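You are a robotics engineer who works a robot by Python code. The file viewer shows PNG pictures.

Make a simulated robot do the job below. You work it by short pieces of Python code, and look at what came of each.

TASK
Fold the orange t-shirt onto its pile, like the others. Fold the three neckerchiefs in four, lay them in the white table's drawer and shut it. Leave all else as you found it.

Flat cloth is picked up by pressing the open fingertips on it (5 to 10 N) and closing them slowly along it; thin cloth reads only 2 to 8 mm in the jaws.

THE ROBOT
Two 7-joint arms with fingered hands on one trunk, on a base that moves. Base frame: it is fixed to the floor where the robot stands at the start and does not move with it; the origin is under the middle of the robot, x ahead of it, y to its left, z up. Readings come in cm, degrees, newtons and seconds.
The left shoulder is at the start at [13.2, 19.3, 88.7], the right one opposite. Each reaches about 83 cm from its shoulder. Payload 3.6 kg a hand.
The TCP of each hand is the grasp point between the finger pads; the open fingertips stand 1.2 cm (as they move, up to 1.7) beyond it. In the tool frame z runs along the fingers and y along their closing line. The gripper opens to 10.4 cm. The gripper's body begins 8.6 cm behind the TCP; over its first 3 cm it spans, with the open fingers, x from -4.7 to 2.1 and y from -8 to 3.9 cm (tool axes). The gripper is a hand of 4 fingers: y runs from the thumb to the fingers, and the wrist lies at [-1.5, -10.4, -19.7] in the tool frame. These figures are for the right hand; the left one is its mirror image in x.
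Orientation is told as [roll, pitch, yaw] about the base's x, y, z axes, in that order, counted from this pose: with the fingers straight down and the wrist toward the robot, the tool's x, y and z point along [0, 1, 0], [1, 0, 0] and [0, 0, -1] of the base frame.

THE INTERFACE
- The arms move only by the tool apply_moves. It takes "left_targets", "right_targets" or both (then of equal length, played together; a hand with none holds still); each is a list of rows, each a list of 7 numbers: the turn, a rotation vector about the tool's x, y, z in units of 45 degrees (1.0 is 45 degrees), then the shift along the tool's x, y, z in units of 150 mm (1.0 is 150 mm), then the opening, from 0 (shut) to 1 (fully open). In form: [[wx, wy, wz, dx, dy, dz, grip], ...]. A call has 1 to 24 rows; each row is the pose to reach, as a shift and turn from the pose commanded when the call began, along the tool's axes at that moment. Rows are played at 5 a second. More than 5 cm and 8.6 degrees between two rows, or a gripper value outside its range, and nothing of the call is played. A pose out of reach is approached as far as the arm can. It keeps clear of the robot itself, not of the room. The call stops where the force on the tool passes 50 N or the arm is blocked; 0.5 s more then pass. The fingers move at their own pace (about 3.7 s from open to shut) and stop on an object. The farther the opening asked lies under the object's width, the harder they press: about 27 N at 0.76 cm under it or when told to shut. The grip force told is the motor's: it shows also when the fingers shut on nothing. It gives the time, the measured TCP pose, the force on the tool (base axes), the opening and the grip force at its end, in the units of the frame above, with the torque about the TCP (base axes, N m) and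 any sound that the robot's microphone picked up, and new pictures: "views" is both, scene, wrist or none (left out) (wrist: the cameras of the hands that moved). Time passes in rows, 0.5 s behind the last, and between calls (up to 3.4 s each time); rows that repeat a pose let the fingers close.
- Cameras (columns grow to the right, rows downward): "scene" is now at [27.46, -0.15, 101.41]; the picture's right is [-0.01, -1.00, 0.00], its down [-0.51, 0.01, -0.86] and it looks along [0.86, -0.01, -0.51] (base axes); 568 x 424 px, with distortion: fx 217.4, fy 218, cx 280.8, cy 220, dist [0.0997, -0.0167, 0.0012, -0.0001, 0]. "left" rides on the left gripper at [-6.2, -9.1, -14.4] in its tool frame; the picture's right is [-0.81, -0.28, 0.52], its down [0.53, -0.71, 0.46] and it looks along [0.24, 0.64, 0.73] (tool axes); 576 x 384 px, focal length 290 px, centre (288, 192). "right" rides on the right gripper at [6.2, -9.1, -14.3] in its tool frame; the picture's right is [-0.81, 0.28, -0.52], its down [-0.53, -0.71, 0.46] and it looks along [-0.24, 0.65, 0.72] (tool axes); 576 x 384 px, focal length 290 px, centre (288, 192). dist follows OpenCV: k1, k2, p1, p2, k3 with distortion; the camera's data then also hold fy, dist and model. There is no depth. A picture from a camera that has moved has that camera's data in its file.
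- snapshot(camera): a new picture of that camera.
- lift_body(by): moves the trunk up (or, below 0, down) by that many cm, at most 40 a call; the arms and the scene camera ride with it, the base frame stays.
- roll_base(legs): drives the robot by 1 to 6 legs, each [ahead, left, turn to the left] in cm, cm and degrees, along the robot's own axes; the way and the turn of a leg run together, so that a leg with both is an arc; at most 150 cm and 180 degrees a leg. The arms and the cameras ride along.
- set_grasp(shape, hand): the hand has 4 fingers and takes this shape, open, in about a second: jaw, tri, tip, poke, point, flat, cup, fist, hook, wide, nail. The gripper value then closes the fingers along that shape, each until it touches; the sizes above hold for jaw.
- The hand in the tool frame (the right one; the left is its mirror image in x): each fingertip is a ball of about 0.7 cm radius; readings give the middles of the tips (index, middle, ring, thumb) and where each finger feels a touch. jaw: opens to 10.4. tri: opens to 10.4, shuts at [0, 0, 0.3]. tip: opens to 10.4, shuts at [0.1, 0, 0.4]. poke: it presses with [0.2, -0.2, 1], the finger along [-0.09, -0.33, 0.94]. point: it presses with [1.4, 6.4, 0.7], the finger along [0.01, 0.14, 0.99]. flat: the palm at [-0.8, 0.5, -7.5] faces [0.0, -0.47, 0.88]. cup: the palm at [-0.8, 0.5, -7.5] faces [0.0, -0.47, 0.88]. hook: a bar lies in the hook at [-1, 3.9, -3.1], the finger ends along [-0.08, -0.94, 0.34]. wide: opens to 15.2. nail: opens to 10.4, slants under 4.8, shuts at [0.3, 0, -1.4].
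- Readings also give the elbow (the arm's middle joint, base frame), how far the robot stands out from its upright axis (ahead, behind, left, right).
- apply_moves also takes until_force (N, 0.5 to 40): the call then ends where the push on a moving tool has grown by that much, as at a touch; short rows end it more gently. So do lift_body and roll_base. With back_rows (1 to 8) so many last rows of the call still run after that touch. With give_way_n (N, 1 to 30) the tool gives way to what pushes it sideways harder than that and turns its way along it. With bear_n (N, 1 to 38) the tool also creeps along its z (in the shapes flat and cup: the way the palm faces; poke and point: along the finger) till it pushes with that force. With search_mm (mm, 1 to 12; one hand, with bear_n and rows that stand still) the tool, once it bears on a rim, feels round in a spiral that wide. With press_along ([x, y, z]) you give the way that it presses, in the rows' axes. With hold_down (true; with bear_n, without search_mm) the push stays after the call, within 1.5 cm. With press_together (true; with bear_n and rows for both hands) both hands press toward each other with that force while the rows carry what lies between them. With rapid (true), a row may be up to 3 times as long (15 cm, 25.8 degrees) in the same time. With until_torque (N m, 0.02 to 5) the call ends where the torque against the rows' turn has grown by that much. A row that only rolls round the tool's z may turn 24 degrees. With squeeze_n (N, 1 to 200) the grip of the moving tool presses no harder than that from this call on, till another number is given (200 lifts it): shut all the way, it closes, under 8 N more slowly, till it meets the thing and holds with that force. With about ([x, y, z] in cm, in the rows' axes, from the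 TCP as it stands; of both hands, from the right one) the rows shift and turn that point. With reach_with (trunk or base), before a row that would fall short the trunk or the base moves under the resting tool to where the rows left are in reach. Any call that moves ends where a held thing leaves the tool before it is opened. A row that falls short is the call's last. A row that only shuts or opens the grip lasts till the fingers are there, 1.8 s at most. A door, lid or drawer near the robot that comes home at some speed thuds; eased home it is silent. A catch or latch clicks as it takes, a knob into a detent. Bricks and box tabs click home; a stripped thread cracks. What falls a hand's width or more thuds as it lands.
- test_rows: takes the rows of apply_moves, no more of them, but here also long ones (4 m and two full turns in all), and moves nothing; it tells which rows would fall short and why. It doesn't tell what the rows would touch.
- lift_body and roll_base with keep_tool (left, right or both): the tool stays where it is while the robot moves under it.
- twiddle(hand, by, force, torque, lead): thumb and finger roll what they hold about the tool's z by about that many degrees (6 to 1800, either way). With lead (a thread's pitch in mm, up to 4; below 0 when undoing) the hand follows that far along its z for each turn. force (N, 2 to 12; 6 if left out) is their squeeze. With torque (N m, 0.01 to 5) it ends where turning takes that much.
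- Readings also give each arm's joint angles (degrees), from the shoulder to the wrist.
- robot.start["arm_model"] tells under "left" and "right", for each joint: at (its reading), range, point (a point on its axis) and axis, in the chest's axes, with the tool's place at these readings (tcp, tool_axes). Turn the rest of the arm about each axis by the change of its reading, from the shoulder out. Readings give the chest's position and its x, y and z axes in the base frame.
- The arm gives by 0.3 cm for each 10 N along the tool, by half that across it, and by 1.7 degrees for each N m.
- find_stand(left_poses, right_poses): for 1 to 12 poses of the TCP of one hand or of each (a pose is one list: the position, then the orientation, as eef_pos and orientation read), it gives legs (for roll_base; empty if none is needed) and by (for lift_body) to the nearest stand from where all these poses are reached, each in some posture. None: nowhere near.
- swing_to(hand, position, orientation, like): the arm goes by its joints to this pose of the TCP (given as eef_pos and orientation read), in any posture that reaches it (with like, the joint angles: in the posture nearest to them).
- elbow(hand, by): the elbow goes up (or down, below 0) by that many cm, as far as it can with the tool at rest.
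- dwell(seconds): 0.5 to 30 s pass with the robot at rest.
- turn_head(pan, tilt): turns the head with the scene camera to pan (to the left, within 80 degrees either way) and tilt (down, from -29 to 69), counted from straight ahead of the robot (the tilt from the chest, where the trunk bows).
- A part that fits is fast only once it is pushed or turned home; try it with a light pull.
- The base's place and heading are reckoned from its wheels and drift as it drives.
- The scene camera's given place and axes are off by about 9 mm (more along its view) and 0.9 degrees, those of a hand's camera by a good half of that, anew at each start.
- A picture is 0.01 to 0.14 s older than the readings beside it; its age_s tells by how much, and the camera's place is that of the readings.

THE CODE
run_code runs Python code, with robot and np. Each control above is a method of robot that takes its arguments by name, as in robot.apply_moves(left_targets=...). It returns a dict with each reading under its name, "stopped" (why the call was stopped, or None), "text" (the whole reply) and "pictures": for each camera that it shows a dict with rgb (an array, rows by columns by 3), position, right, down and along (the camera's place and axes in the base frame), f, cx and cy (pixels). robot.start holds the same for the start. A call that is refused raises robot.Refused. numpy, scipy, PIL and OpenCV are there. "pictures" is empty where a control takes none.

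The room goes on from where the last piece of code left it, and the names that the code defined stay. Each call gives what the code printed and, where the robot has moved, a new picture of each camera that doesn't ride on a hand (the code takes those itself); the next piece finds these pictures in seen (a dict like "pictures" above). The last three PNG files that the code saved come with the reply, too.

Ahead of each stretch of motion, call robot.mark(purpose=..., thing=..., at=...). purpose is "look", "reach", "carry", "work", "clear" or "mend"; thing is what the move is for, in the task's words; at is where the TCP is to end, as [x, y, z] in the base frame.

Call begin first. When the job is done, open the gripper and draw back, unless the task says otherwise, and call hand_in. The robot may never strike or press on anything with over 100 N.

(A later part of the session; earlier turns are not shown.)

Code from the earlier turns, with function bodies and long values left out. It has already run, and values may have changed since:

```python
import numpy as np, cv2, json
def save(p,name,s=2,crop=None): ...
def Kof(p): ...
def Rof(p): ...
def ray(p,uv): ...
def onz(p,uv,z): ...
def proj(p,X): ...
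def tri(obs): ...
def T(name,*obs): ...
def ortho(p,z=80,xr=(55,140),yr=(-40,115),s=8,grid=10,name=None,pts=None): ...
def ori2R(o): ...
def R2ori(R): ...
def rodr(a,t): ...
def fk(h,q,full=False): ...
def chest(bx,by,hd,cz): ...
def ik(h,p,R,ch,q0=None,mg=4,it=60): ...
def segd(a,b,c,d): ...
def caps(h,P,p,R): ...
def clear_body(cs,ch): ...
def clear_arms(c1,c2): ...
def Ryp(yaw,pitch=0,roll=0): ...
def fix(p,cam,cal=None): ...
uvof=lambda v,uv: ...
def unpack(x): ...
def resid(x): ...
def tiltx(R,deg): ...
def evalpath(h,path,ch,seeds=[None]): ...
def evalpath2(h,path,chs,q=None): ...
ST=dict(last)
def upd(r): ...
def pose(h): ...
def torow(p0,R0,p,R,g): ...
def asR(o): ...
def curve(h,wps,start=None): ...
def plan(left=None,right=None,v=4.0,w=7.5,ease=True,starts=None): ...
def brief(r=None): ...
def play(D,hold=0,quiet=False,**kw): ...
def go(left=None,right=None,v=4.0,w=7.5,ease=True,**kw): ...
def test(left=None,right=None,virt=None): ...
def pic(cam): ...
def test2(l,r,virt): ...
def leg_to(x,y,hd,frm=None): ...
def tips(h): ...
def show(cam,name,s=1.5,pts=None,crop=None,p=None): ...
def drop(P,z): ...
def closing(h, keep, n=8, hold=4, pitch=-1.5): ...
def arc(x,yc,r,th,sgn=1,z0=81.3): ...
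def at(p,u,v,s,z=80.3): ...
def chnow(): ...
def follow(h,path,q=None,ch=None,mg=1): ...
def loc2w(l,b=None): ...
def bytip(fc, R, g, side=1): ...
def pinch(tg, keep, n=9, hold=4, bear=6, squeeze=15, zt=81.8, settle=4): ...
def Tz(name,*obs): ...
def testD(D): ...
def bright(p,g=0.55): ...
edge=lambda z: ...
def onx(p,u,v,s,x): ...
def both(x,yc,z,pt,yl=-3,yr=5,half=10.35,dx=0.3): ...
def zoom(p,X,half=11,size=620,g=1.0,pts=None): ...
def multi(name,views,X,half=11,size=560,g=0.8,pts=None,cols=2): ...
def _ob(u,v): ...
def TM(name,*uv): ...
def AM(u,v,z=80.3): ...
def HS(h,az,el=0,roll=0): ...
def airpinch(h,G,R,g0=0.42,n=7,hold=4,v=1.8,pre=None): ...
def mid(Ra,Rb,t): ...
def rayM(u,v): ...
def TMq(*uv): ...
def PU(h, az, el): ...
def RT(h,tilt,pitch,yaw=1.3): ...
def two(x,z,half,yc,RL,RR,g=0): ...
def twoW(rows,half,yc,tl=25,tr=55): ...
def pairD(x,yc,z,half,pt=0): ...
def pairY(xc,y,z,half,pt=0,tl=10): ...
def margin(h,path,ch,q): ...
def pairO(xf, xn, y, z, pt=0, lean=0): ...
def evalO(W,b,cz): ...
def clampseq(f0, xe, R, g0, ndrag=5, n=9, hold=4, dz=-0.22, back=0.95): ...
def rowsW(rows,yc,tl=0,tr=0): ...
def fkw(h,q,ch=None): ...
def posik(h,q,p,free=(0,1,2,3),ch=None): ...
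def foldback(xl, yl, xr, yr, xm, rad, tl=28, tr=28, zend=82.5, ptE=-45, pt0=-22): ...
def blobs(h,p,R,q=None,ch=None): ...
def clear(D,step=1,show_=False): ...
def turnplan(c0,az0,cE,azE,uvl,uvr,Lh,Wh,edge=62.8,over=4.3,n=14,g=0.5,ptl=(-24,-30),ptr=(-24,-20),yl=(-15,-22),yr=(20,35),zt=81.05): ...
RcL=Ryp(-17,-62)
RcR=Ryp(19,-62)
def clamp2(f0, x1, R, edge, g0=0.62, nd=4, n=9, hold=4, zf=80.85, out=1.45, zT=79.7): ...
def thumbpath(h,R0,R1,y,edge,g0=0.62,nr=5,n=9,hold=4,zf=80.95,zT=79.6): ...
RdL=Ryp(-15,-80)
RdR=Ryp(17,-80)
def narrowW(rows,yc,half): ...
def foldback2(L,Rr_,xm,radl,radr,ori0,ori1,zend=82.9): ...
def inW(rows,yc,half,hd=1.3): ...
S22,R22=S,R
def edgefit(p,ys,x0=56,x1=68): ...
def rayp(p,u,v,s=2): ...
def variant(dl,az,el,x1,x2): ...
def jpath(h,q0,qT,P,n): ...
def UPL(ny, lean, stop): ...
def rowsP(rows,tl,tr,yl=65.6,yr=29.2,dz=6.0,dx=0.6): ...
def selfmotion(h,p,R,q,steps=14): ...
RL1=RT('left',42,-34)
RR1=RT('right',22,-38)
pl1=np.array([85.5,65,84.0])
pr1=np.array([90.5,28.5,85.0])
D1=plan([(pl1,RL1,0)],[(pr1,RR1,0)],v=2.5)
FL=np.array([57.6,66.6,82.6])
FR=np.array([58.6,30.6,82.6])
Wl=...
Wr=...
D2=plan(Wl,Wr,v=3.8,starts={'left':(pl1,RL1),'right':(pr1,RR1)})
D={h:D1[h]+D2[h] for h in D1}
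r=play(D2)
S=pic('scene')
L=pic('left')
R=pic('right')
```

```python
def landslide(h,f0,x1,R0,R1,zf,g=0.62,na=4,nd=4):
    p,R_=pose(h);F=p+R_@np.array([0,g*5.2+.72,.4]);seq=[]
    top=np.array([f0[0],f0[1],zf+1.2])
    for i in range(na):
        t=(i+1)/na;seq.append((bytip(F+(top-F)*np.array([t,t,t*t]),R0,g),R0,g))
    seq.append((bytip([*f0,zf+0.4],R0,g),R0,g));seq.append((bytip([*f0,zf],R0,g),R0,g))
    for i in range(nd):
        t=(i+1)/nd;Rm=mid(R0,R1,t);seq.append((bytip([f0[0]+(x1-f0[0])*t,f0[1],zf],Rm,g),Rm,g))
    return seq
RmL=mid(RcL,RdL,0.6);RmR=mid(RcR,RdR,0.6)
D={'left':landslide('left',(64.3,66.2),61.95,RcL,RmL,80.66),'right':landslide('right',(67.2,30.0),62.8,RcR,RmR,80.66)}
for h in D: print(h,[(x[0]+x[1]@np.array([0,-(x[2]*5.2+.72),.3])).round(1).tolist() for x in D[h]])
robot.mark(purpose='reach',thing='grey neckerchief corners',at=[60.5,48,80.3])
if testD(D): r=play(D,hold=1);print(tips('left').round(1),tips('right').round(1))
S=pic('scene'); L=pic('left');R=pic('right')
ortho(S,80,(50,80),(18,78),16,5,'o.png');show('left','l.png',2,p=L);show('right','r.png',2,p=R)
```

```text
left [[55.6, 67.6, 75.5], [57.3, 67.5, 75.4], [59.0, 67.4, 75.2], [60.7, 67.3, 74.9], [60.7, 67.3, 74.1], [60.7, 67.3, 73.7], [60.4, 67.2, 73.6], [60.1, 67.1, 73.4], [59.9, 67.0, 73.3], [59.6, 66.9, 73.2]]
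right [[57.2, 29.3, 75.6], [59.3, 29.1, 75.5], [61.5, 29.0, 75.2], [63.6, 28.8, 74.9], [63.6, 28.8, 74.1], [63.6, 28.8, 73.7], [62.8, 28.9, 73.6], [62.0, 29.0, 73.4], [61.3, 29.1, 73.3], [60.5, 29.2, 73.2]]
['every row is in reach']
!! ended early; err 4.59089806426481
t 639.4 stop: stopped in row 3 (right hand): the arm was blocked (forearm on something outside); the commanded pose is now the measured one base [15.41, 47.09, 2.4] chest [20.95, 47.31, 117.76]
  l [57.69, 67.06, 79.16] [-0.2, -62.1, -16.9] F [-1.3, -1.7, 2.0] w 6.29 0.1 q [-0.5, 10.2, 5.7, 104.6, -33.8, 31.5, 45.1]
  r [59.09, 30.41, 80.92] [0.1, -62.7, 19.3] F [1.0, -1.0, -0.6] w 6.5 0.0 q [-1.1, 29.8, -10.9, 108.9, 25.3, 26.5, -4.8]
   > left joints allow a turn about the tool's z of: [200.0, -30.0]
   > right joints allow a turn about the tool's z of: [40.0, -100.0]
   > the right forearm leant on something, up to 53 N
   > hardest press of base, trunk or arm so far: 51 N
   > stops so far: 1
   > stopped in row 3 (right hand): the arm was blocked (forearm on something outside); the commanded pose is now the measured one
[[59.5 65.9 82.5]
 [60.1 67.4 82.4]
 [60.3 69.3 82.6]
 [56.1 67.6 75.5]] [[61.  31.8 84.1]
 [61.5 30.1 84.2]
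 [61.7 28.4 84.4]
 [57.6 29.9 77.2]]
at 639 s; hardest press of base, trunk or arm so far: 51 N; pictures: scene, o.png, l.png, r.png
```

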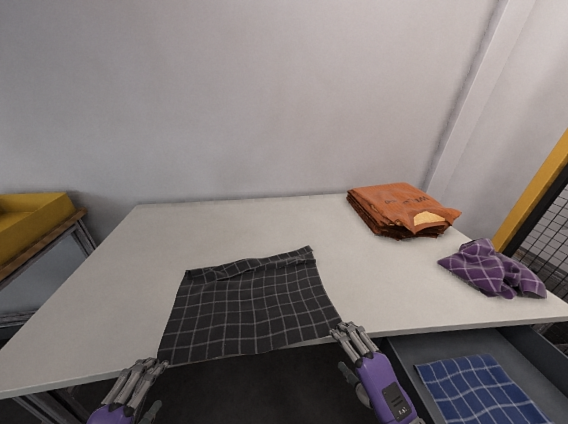

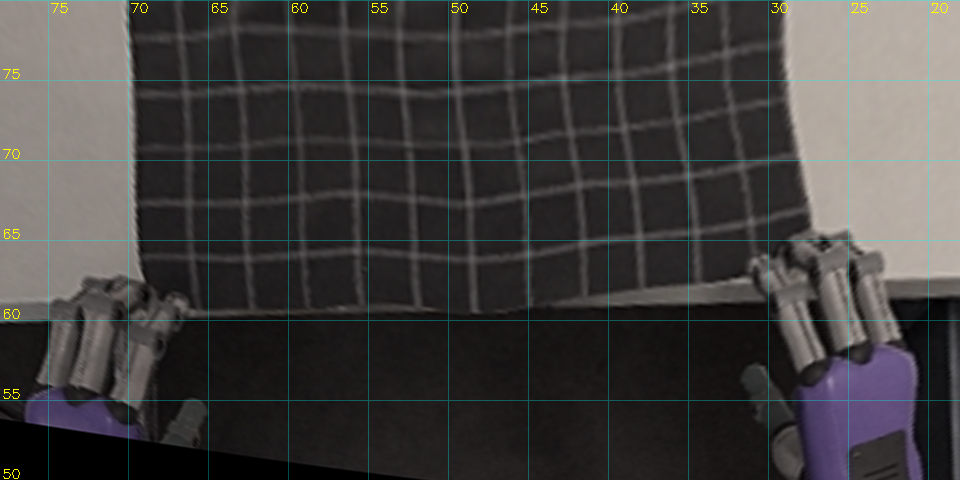

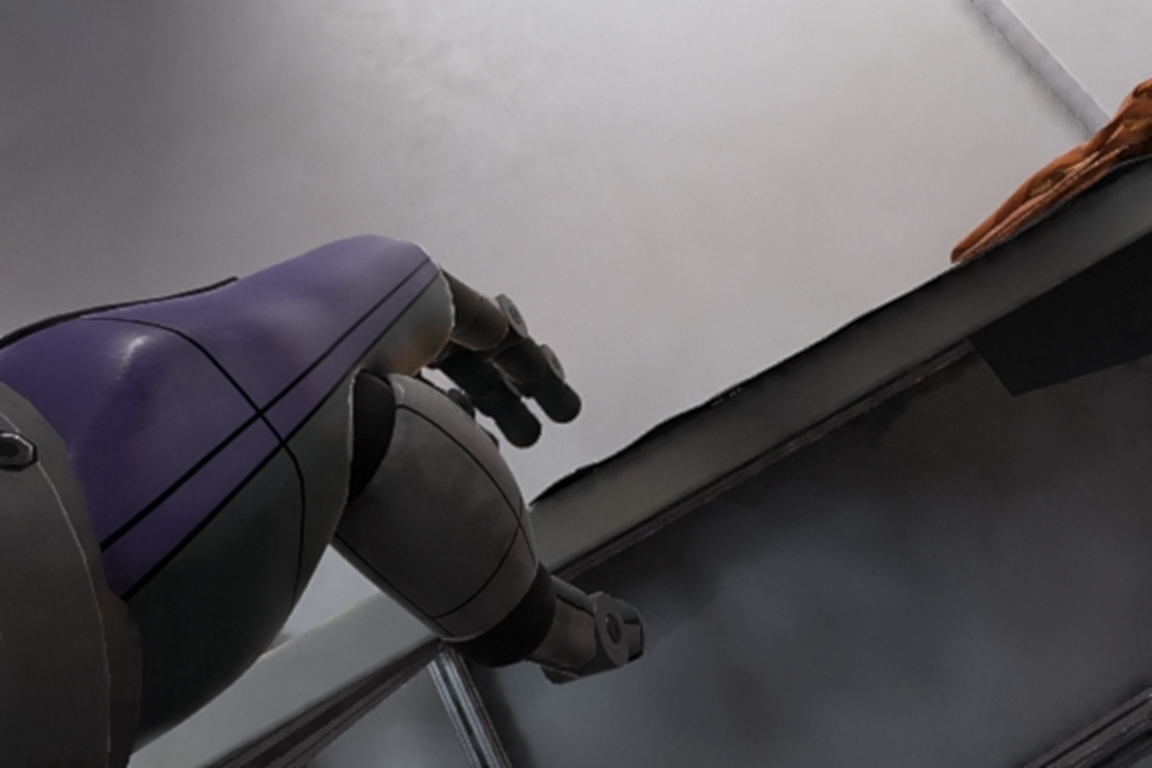

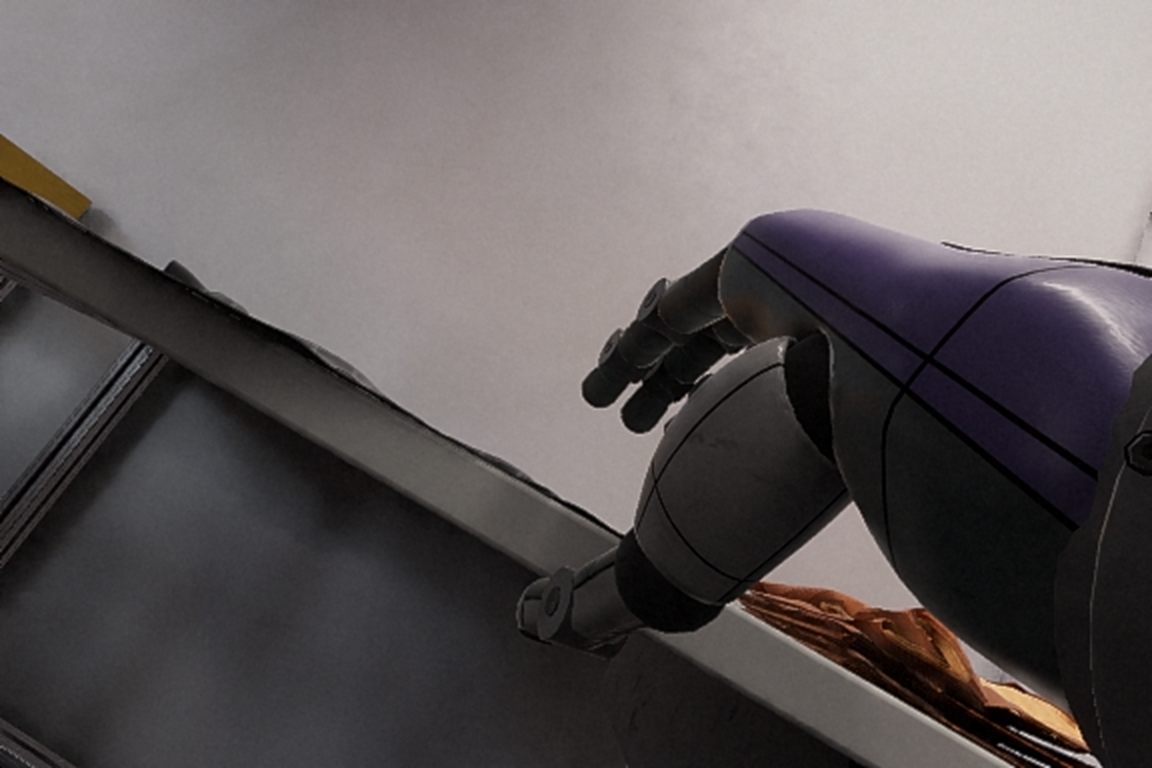

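```python
print('blue corner before',at(S22,845,757,2,66.6),'now',at(S,415,364,1,66.6))
DRX=34.0
def drawclear(h,p,R,q):
    q,e,P=ik(h,np.array(p),R,chnow(),q);pts=[(P[5]+(P[3]-P[5])*t,7.0) for t in np.linspace(0,1,9)]+blobs(h,p,R)[0]
    def box(x,lo,hi): return np.linalg.norm(np.maximum(0,np.maximum(np.array(lo)-x,x-np.array(hi))))
    return round(float(min(min(box(x,(DRX,-25,62),(DRX+1.8,15.8,77)),box(x,(DRX,-23,64),(63,15.2,74.5)))-r for x,r in pts)),1),q,P
qn=np.array(ST['right_joint angles']);print('now',drawclear('right',*pose('right'),qn)[0],ST['right_elbow'])
for yw in(19,8,2,-3):
    for q0 in(qn,[5,3,-3,90,0,40,0]):
        c=[drawclear('right',pp,Ryp(yw,pt),q0) for pp,pt in(([65,29.6,77.2],-62),([61.3,29.6,77.1],-80),([60.6,29.6,80.3],-80))]
        print(yw,[x[0] for x in c],c[1][1].round(0),'elb',c[1][2][3].round(0))
```

```text
blue corner before [58.37  7.54 66.6 ] now [61.42  7.74 66.6 ]
now -0.1 [13.2, 12.7, 91.6]
19 [-1.8, -3.6, -3.2] [ 14.  25. -20.  77.  20.  60.   2.] elb [20. 16. 88.]
19 [-1.6, -2.0, -2.1] [12. 16. -7. 77.  2. 58. 13.] elb [18. 20. 87.]
8 [1.3, 0.6, 0.8] [ 11.  17. -15.  80.  20.  58.  -7.] elb [18. 20. 87.]
8 [2.1, 2.1, 2.0] [10.  7. -2. 80.  2. 56.  5.] elb [17. 24. 87.]
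2 [3.8, 3.0, 3.2] [ 10.  11. -12.  81.  20.  57. -12.] elb [17. 22. 87.]
2 [4.6, 4.4, 4.4] [ 9.  2.  0. 81.  2. 55.  0.] elb [16. 27. 86.]
-3 [6.1, 5.0, 5.2] [ 10.   7. -10.  81.  20.  57. -16.] elb [17. 24. 86.]
-3 [6.8, 6.4, 6.4] [ 9. -2.  2. 81.  2. 55. -4.] elb [16. 29. 86.]
at 639 s; hardest press of base, trunk or arm so far: 51 N; pictures: none, as the robot has not moved
```

```python
DRX=33.4
RcR0=Ryp(-1,-62);RdR0=Ryp(-1,-80);RcL0=Ryp(-7,-62);RdL0=Ryp(-7,-80)
robot.mark(purpose='mend',thing='grey neckerchief corners',at=[60.5,48,80.3])
D=plan([(bytip([60.6,66.4,82.4],RcL0,0.62),RcL0,0.62)],[(bytip([61.4,29.9,82.5],RcR0,0.62),RcR0,0.62)],v=1.5,w=6)
if testD(D): r=play(D,quiet=True);print(r['stopped'],r['right_joint angles'],r['right_elbow'])
RmL=mid(RcL0,RdL0,0.6);RmR=mid(RcR0,RdR0,0.6)
D={'left':landslide('left',(64.3,66.4),61.95,RcL0,RmL,80.66,na=3),'right':landslide('right',(67.2,29.8),62.8,RcR0,RmR,80.66,na=3)}
q=np.array(ST['right_joint angles']);cl=[]
for p,R_,g in D['right']:
    c,q,P=drawclear('right',p,R_,q);cl.append(c)
print(cl)
robot.mark(purpose='reach',thing='grey neckerchief corners',at=[60.5,48,80.3])
if min(cl)>2.5 and not r['stopped'] and testD(D): r=play(D,hold=1);print(tips('left').round(1),tips('right').round(1),r['right_elbow'])
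S=pic('scene'); L=pic('left');R=pic('right')
ortho(S,80,(50,80),(18,78),16,5,'o.png');show('left','l.png',2,p=L);show('right','r.png',2,p=R)
```

```text
['every row is in reach']
None [-3.5, 4.6, -4.0, 108.3, 23.1, 24.2, -20.9] [9.8, 25.3, 88.8]
[6.0, 5.9, 5.7, 5.5, 5.4, 5.1, 4.9, 4.7, 4.7]
['every row is in reach']
t 643.3 stop: None base [15.41, 47.1, 2.4] chest [20.93, 47.33, 117.76]
  l [60.42, 66.62, 77.1] [0.6, -73.1, -7.6] F [-1.0, -1.3, 3.9] w 6.37 0.0 q [8.0, -2.3, 8.9, 87.8, -23.8, 46.4, 24.2]
  r [61.24, 29.83, 77.06] [0.6, -72.9, -1.5] F [1.2, -1.1, 1.3] w 6.45 0.1 q [5.7, 7.5, -8.0, 89.6, 20.2, 45.0, -15.4]
   > left joints allow a turn about the tool's z of: [170.0, 0.0]
   > right joints allow a turn about the tool's z of: [20.0, -280.0]
   > hardest press of base, trunk or arm so far: 51 N
   > stops so far: 1
[[61.8 65.8 80.7]
 [62.  67.4 80.8]
 [61.9 69.3 80.8]
 [59.5 66.8 73.1]] [[62.8 30.4 80.7]
 [62.7 28.7 80.7]
 [62.4 27.1 80.8]
 [60.4 29.8 73.1]] [14.5, 24.1, 87.1]
at 644 s; hardest press of base, trunk or arm so far: 51 N; pictures: scene, o.png, l.png, r.png
```

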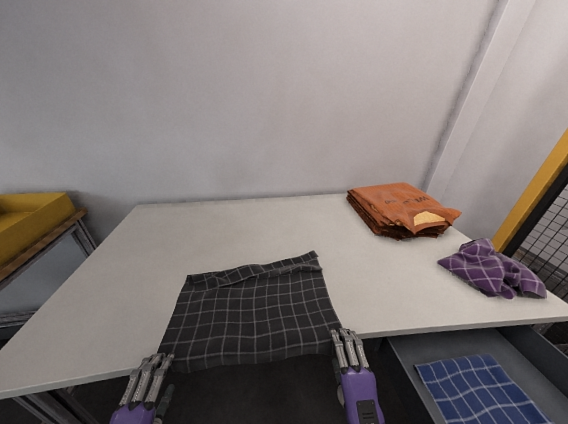

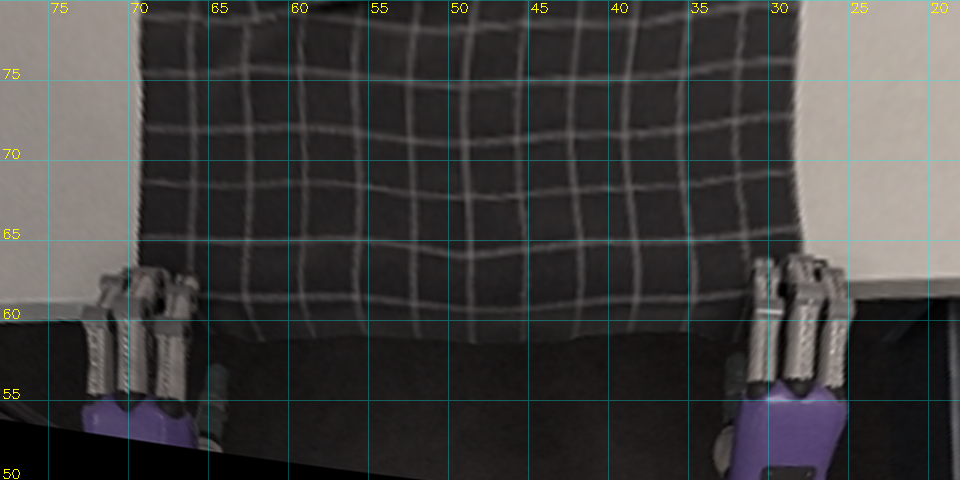

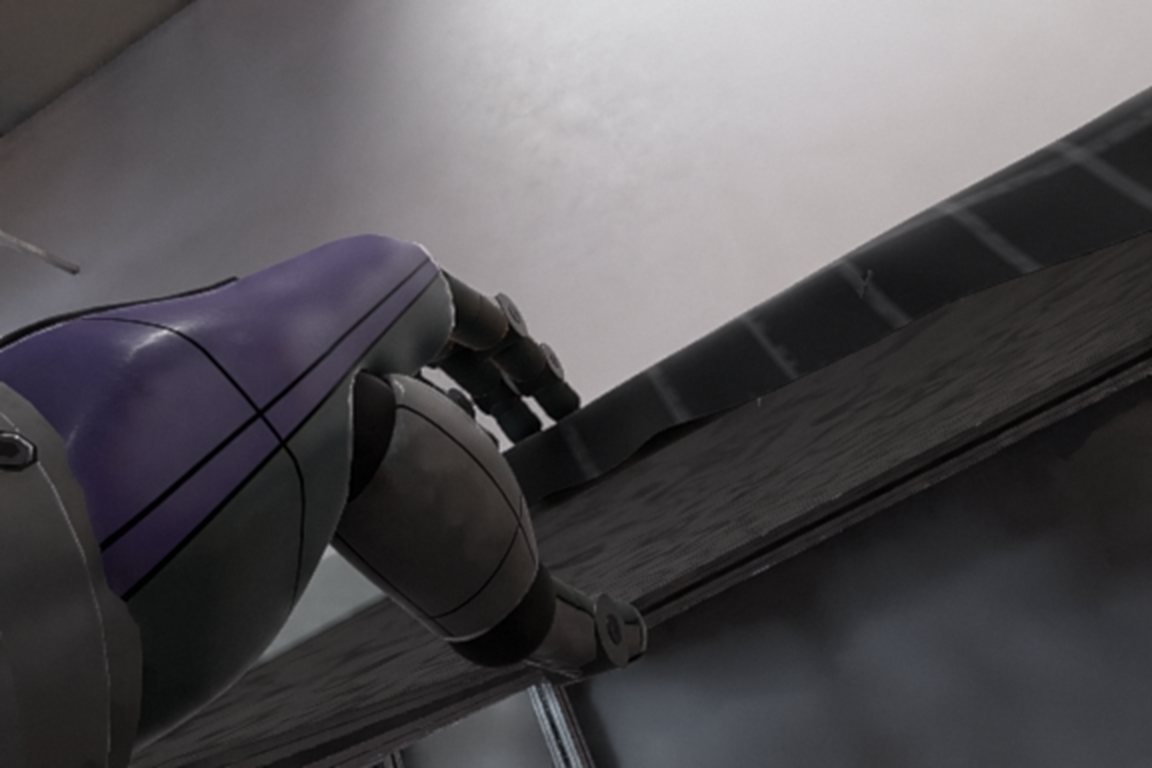

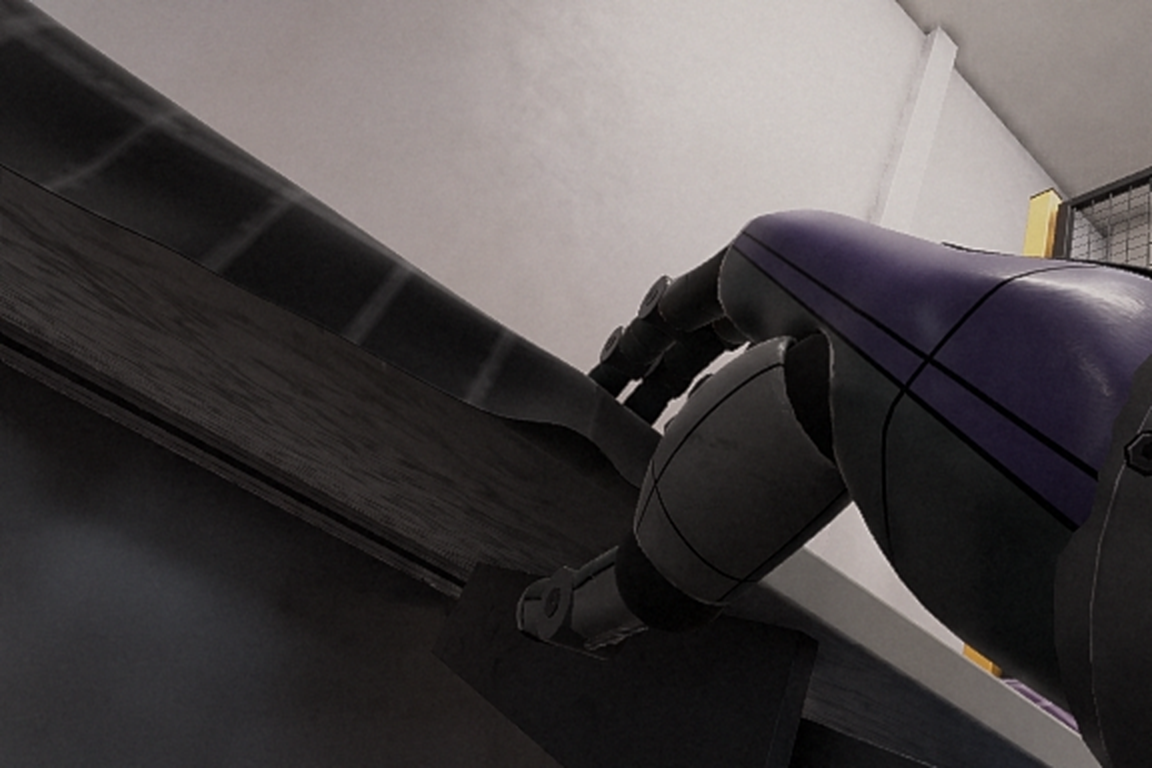

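```python
def ony(p,u,v,y,s=2):
    o,d=rayp(p,u,v,s);return (o+d*(y-o[1])/d[1]).round(1)
def onzz(p,u,v,z,s=2):
    o,d=rayp(p,u,v,s);return (o+d*(z-o[2])/d[2]).round(1)
hl=ony(L,595,478,65.6);hr=ony(R,585,432,31.3);print(hl,ony(L,688,420,62.1),hr,ony(R,475,403,34.8))
DL=thumbpath('left',pose('left')[1],RdL0,66.6,61.25,nr=2,zf=80.85)
DR=thumbpath('right',pose('right')[1],RdR0,29.7,62.1,nr=2,zf=80.85)
print([drawclear('right',p,R_,np.array(ST['right_joint angles']))[0] for p,R_,g in DR[::3]])
if hl[0]<60.2 and hr[0]<61.0:
    robot.mark(purpose='reach',thing='grey neckerchief corners',at=[60,48,80.3])
    r=play({'left':DL,'right':DR},squeeze_n=12)
    print(tips('left').round(1),tips('right').round(1))
S=pic('scene'); L=pic('left');R=pic('right')
multi('m.png',[L],pose('left')[0],6,650,g=0.5,cols=1);multi('m2.png',[R],pose('right')[0],6,650,g=0.5,cols=1)
```

```text
[59.9 65.6 77.3] [596.8  62.1 225. ] [59.6 31.3 77.7] [56.6 34.8 75.8]
[4.4, 4.2, 4.3, 4.5, 4.6]
t 647.2 stop: None base [15.41, 47.1, 2.4] chest [20.96, 47.33, 117.75]
  l [59.76, 66.62, 80.27] [-0.6, -79.8, -6.6] F [-1.2, -1.7, 2.4] w 0.0 11.9 q [6.8, 8.3, -2.8, 89.7, -0.3, 49.2, 7.9]
  r [60.56, 29.66, 80.31] [-2.4, -79.7, 1.4] F [1.3, -0.8, -0.9] w 0.0 11.8 q [5.7, 11.9, -12.2, 91.7, 25.3, 51.9, -19.8]
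   > left_mean force: [-1.56, -1.74, 2.8]
   > right_mean force: [1.15, -1.05, -0.98]
   > left joints allow a turn about the tool's z of: [110.0, -30.0]
   > right joints allow a turn about the tool's z of: [40.0, -270.0]
   > hardest press of base, trunk or arm so far: 51 N
   > stops so far: 1
[[60.1 65.5 80.4]
 [60.3 67.6 80.3]
 [60.2 69.4 80.3]
 [59.9 66.7 79.7]] [[61.  30.5 80.5]
 [61.  28.5 80.3]
 [60.7 26.9 80.4]
 [60.7 29.6 79.7]]
at 648 s; hardest press of base, trunk or arm so far: 51 N; pictures: scene, m.png, m2.png
```

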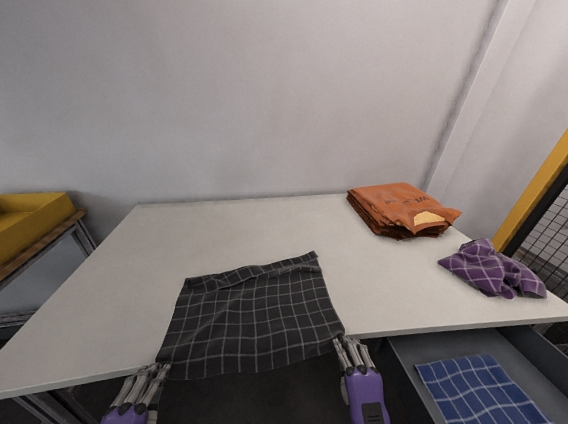

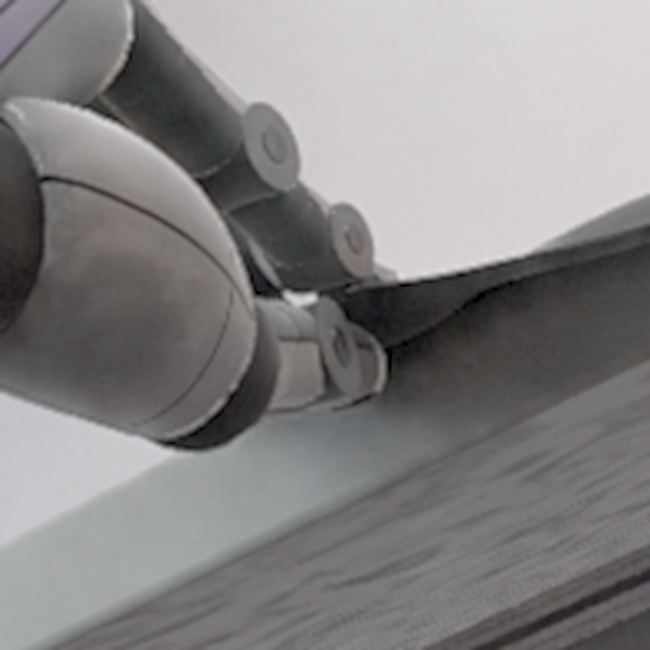

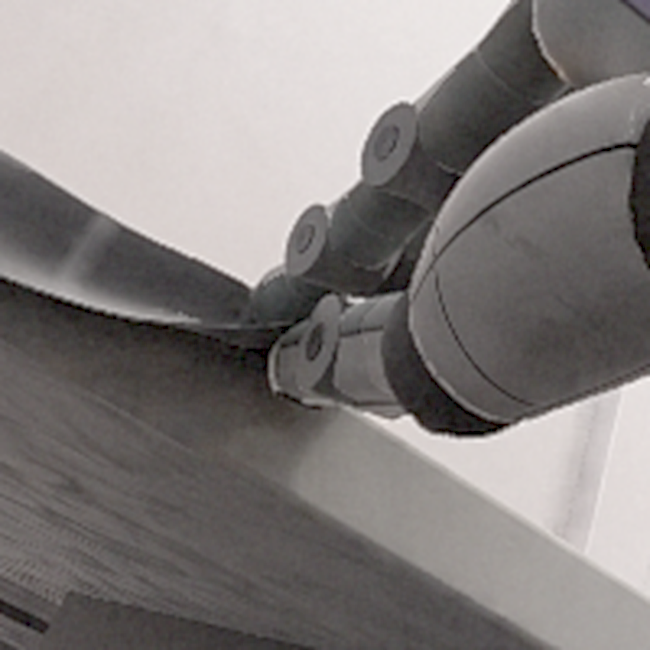

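```python
def wide(rows,yc,half):
    Wl=[];Wr=[]
    for x,z,pt,tl in rows:
        a,b=two(x,z,half,yc,RT('left',tl,pt,-3),RT('right',tl,pt,1.3));Wl.append(a);Wr.append(b)
    return Wl,Wr
Wl,Wr=wide([(60.0,82.3,-78,0),(65,94,-62,2),(66.5,109,-46,14),(63.5,122,-36,24),(60.2,122,-32,26),(59.8,116,-30,26)],48.4,18.25)
D=plan(Wl,Wr,v=3.2);print(len(D['left']),Wl[0][0],Wr[0][0])
robot.mark(purpose='work',thing='grey neckerchief',at=[59.8,48.2,116])
q=np.array(ST['right_joint angles']);cl=[]
for p,R_,g in D['right'][:6]:
    c,q,P=drawclear('right',p,R_,q);cl.append(c)
print(cl)
if testD(D): r=play(D)
S=pic('scene'); L=pic('left');R=pic('right')
show('scene','s.png',2,p=S)
multi('m.png',[L],pose('left')[0],6,650,g=0.5,cols=1);multi('m2.png',[R],pose('right')[0],6,650,g=0.5,cols=1)
```

```text
18 [59.585725, 66.423, 82.3] [60.414275, 29.923, 82.3]
[3.7, 4.6, 6.4, 8.6, 11.1, 13.1]
['right hand would fall short: row 9, 10, 11, 12, 13, 14, 15, 16, 17, 18 (row 9: joint 4 at its end (1 is at the shoulder); short by 2.5 cm and 3.0 degrees; the last pose is in reach with the trunk moved by -5.0 cm; with reach_with the robot looks for a place from which the rows are in reach)']
at 648 s; hardest press of base, trunk or arm so far: 51 N; pictures: scene, s.png, m.png, m2.png
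```

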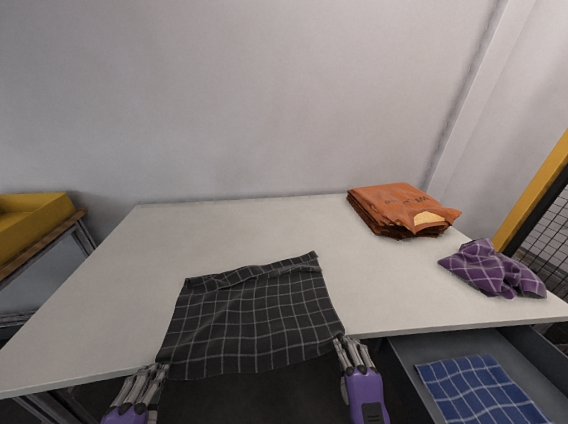

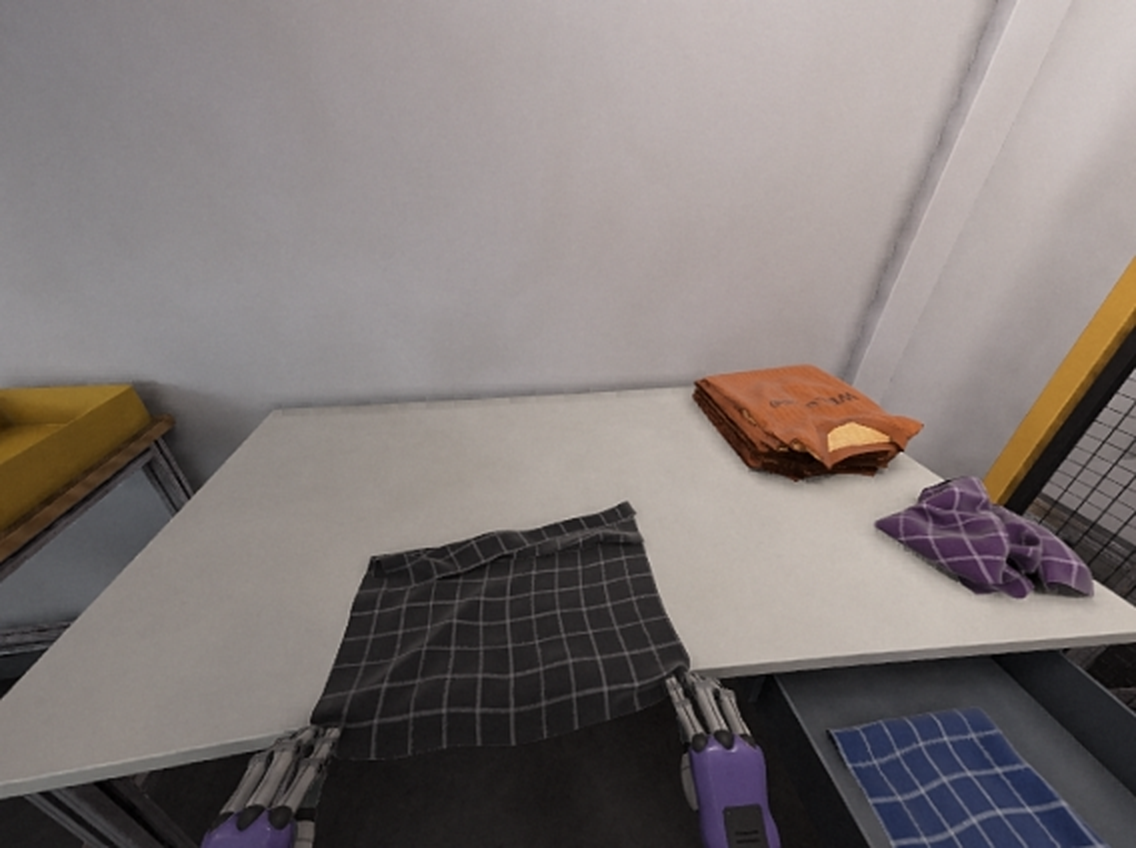

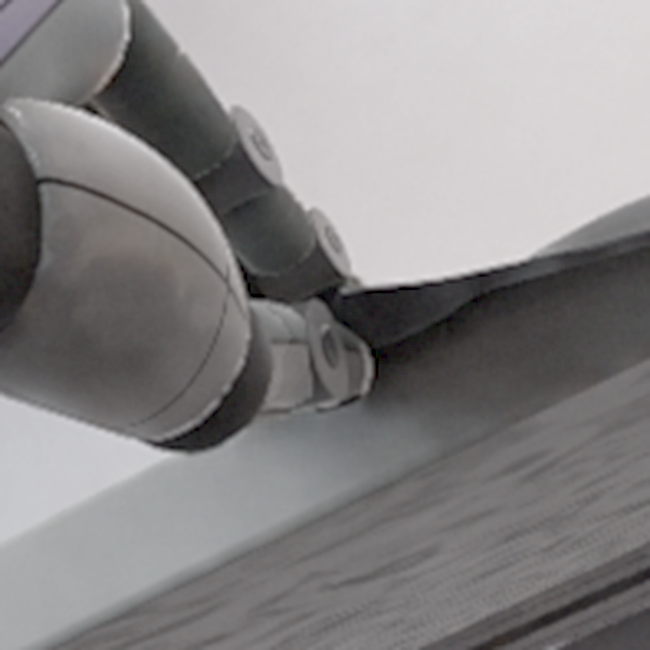

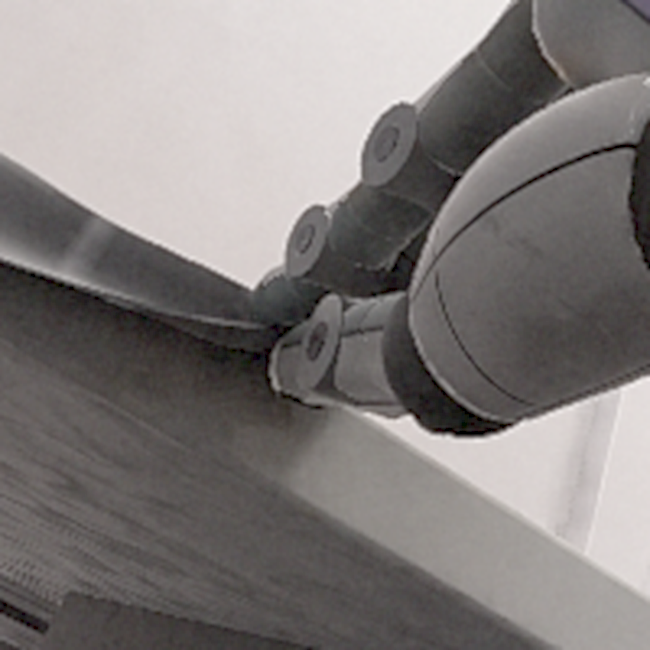

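```python
Wl,Wr=wide([(60.0,82.3,-78,0),(66,93,-62,2),(71,108,-44,18),(67,122,-26,36),(60.8,122.3,-18,42),(59.8,116,-18,42)],48.4,18.25)
D=plan(Wl,Wr,v=3.2);print(len(D['left']))
robot.mark(purpose='work',thing='grey neckerchief',at=[59.8,48.2,116])
if testD(D): r=play(D)
S=pic('scene'); L=pic('left');R=pic('right')
show('scene','s.png',2,p=S)
multi('m.png',[L],pose('left')[0],6,650,g=0.5,cols=1);multi('m2.png',[R],pose('right')[0],6,650,g=0.5,cols=1)
```

```text
20
['every row is in reach']
t 652.6 stop: None base [15.41, 47.1, 2.4] chest [20.95, 47.33, 117.76]
  l [59.34, 66.4, 115.96] [-41.9, -18.2, -2.8] F [-0.1, -2.1, 1.7] w 0.0 12.4 q [63.4, 37.1, 15.2, 132.8, 76.8, -93.5, 47.1]
  r [60.14, 29.77, 115.98] [42.1, -18.4, 1.2] F [0.6, -1.2, -1.0] w 0.0 11.8 q [60.0, 40.3, 18.5, 136.7, 74.8, -92.7, 51.8]
   > left joints allow a turn about the tool's z of: [210.0, -130.0]
   > right joints allow a turn about the tool's z of: [120.0, -220.0]
   > hardest press of base, trunk or arm so far: 51 N
   > stops so far: 1
at 653 s; hardest press of base, trunk or arm so far: 51 N; pictures: scene, s.png, m.png, m2.png
```

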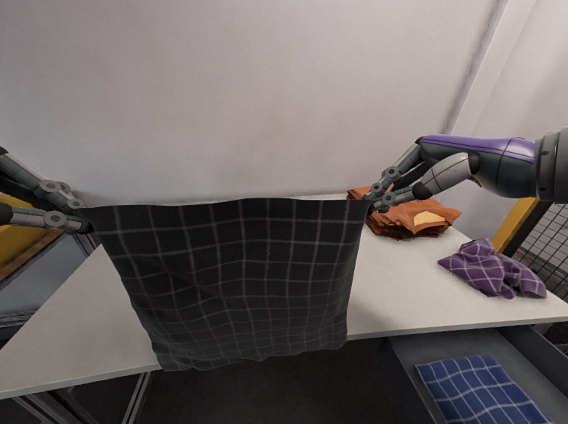

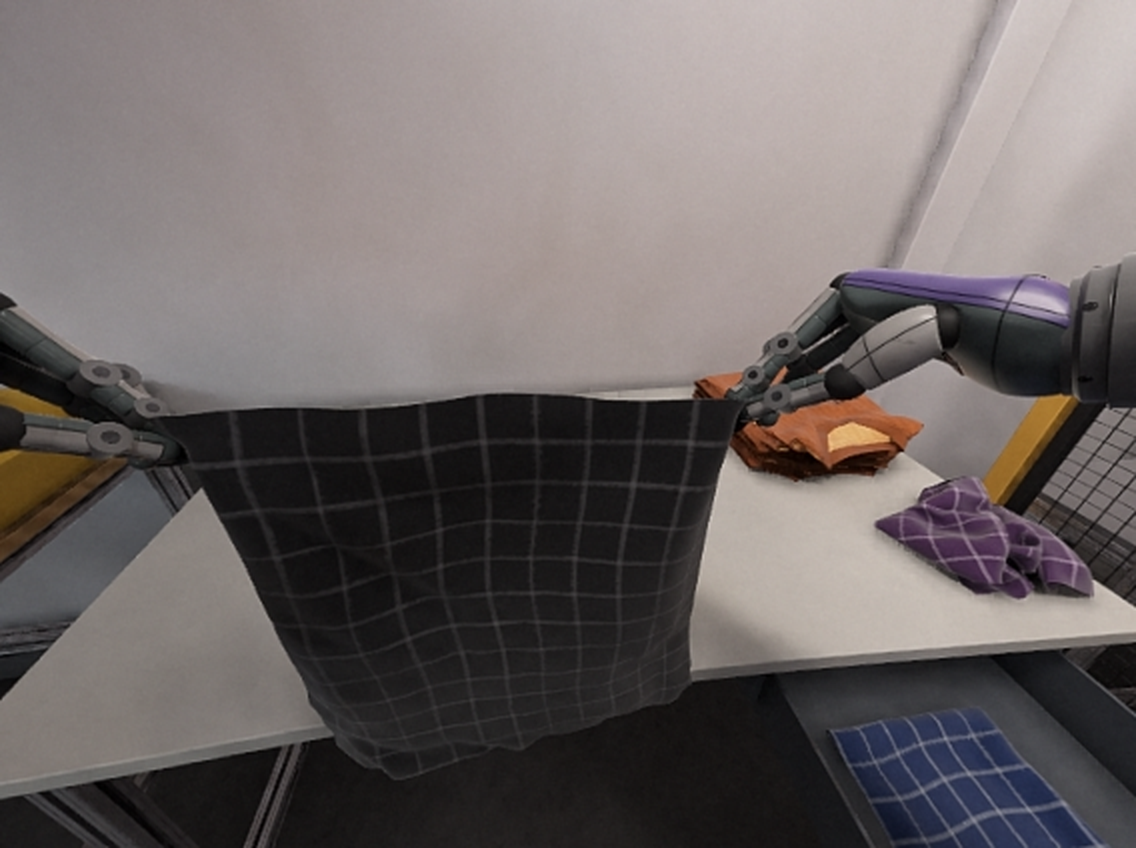

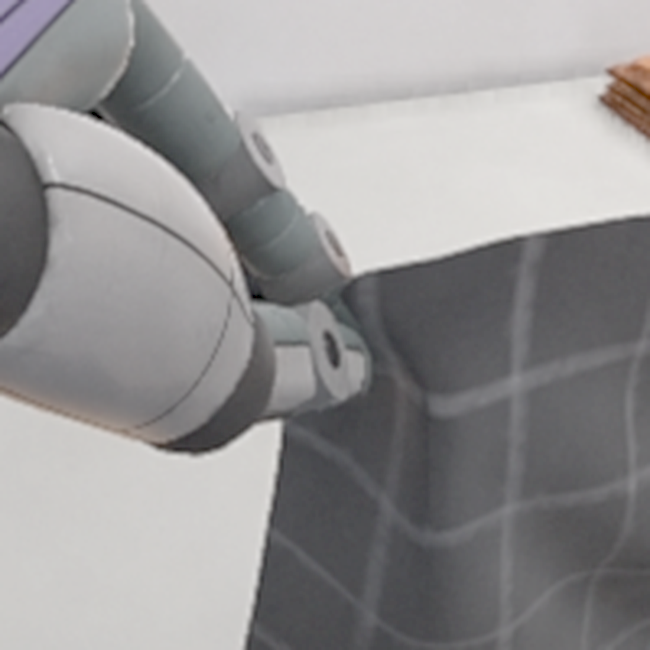

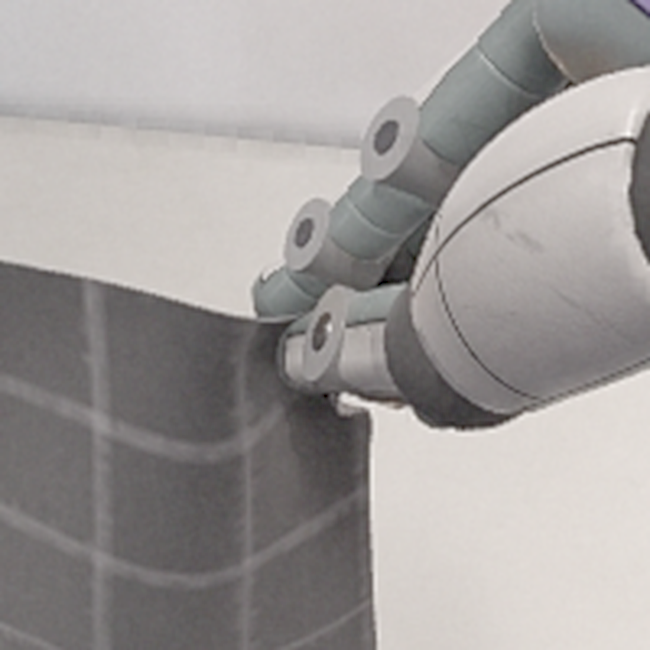

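```python
S=pic('scene'); L=pic('left');R=pic('right')
g=lambda p:dict(p,rgb=(255*(p['rgb']/255.)**0.5).astype(np.uint8))
show('scene','s.png',5,p=g(S),crop=(130,290,370,410));show('left','l.png',2,p=g(L));show('right','r.png',2,p=g(R))
```

```text
at 657 s; hardest press of base, trunk or arm so far: 51 N; pictures: s.png, l.png, r.png
```

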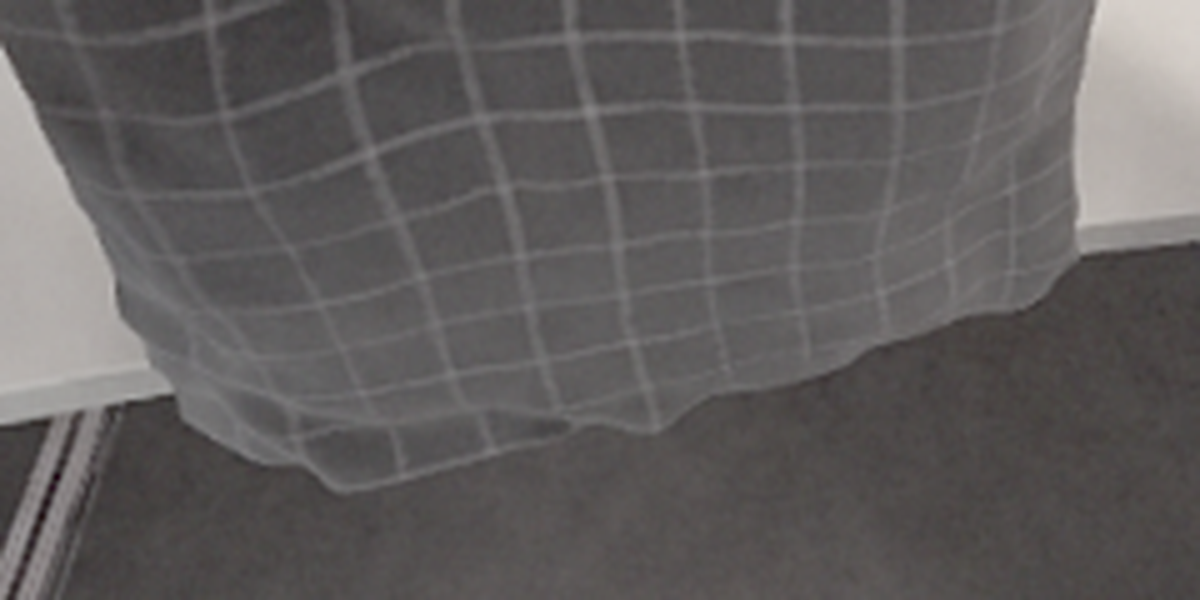

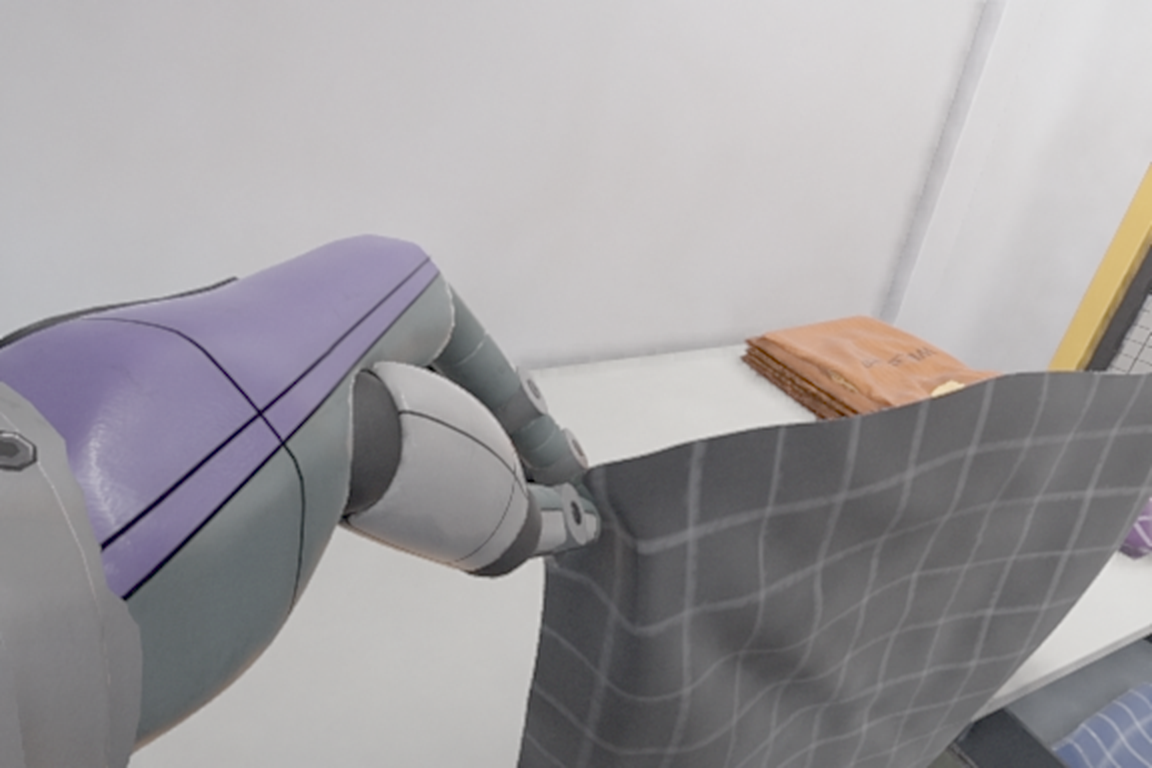

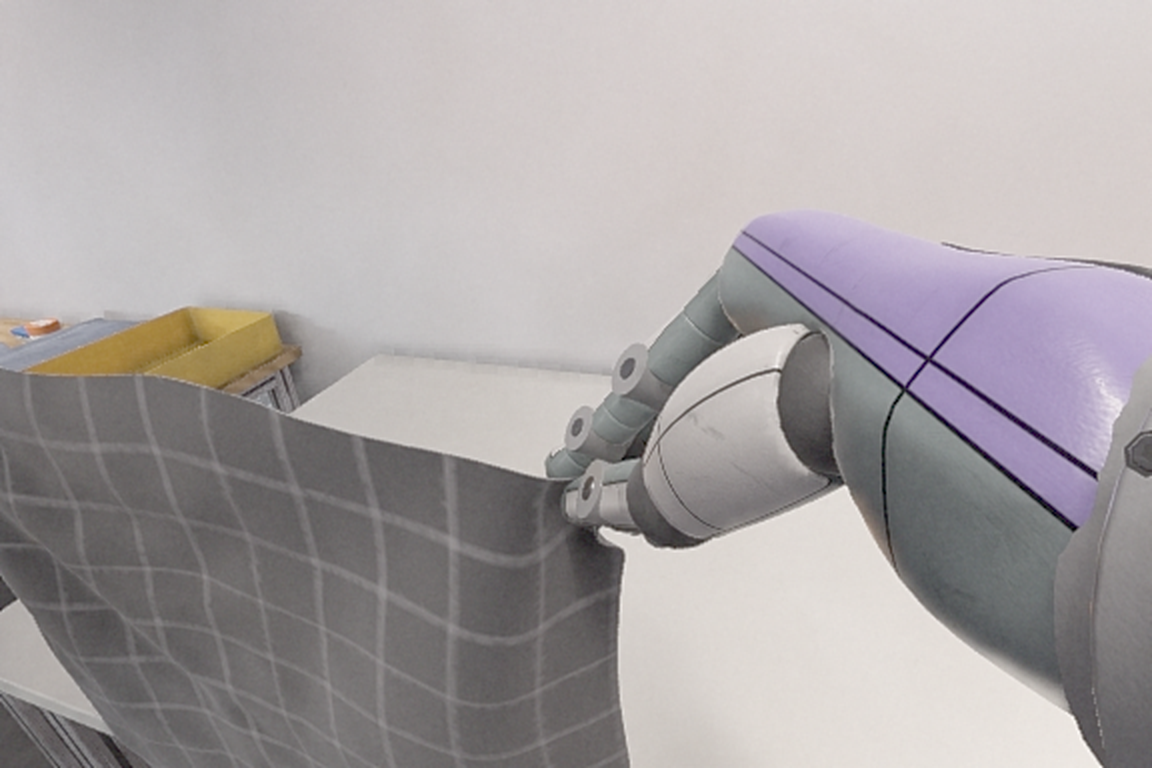

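```python
Wl,Wr=wide([(59.8,112.5,-20,40),(66,107.5,-26,36),(75.5,104,-32,30),(84.5,102,-37,26),(91,100.7,-40,24)],48.4,18.3)
D=plan(Wl,Wr,v=2.8)
robot.mark(purpose='work',thing='grey neckerchief',at=[91,48.9,100.7])
if testD(D): r=play(D,hold=1)
S=pic('scene')
ortho(S,80,(55,100),(18,78),15,5,'o.png');show('scene','s.png',5,p=g(S),crop=(140,195,370,380))
```

```text
['every row is in reach']
t 660.3 stop: None base [15.41, 47.1, 2.4] chest [20.93, 47.33, 117.8]
  l [90.55, 67.11, 100.64] [-24.3, -39.9, -2.8] F [-0.8, -2.0, 1.5] w 0.0 12.4 q [72.7, 16.7, -7.1, 71.8, 54.4, -41.7, -13.7]
  r [91.39, 30.53, 100.59] [24.3, -39.7, 0.9] F [0.7, -0.7, -0.2] w 0.0 11.7 q [69.6, 19.8, -8.5, 77.6, 45.3, -39.4, -1.3]
   > left joints allow a turn about the tool's z of: [50.0, -130.0]
   > right joints allow a turn about the tool's z of: [140.0, -70.0]
   > hardest press of base, trunk or arm so far: 51 N
   > stops so far: 1
at 660 s; hardest press of base, trunk or arm so far: 51 N; pictures: scene, o.png, s.png
```

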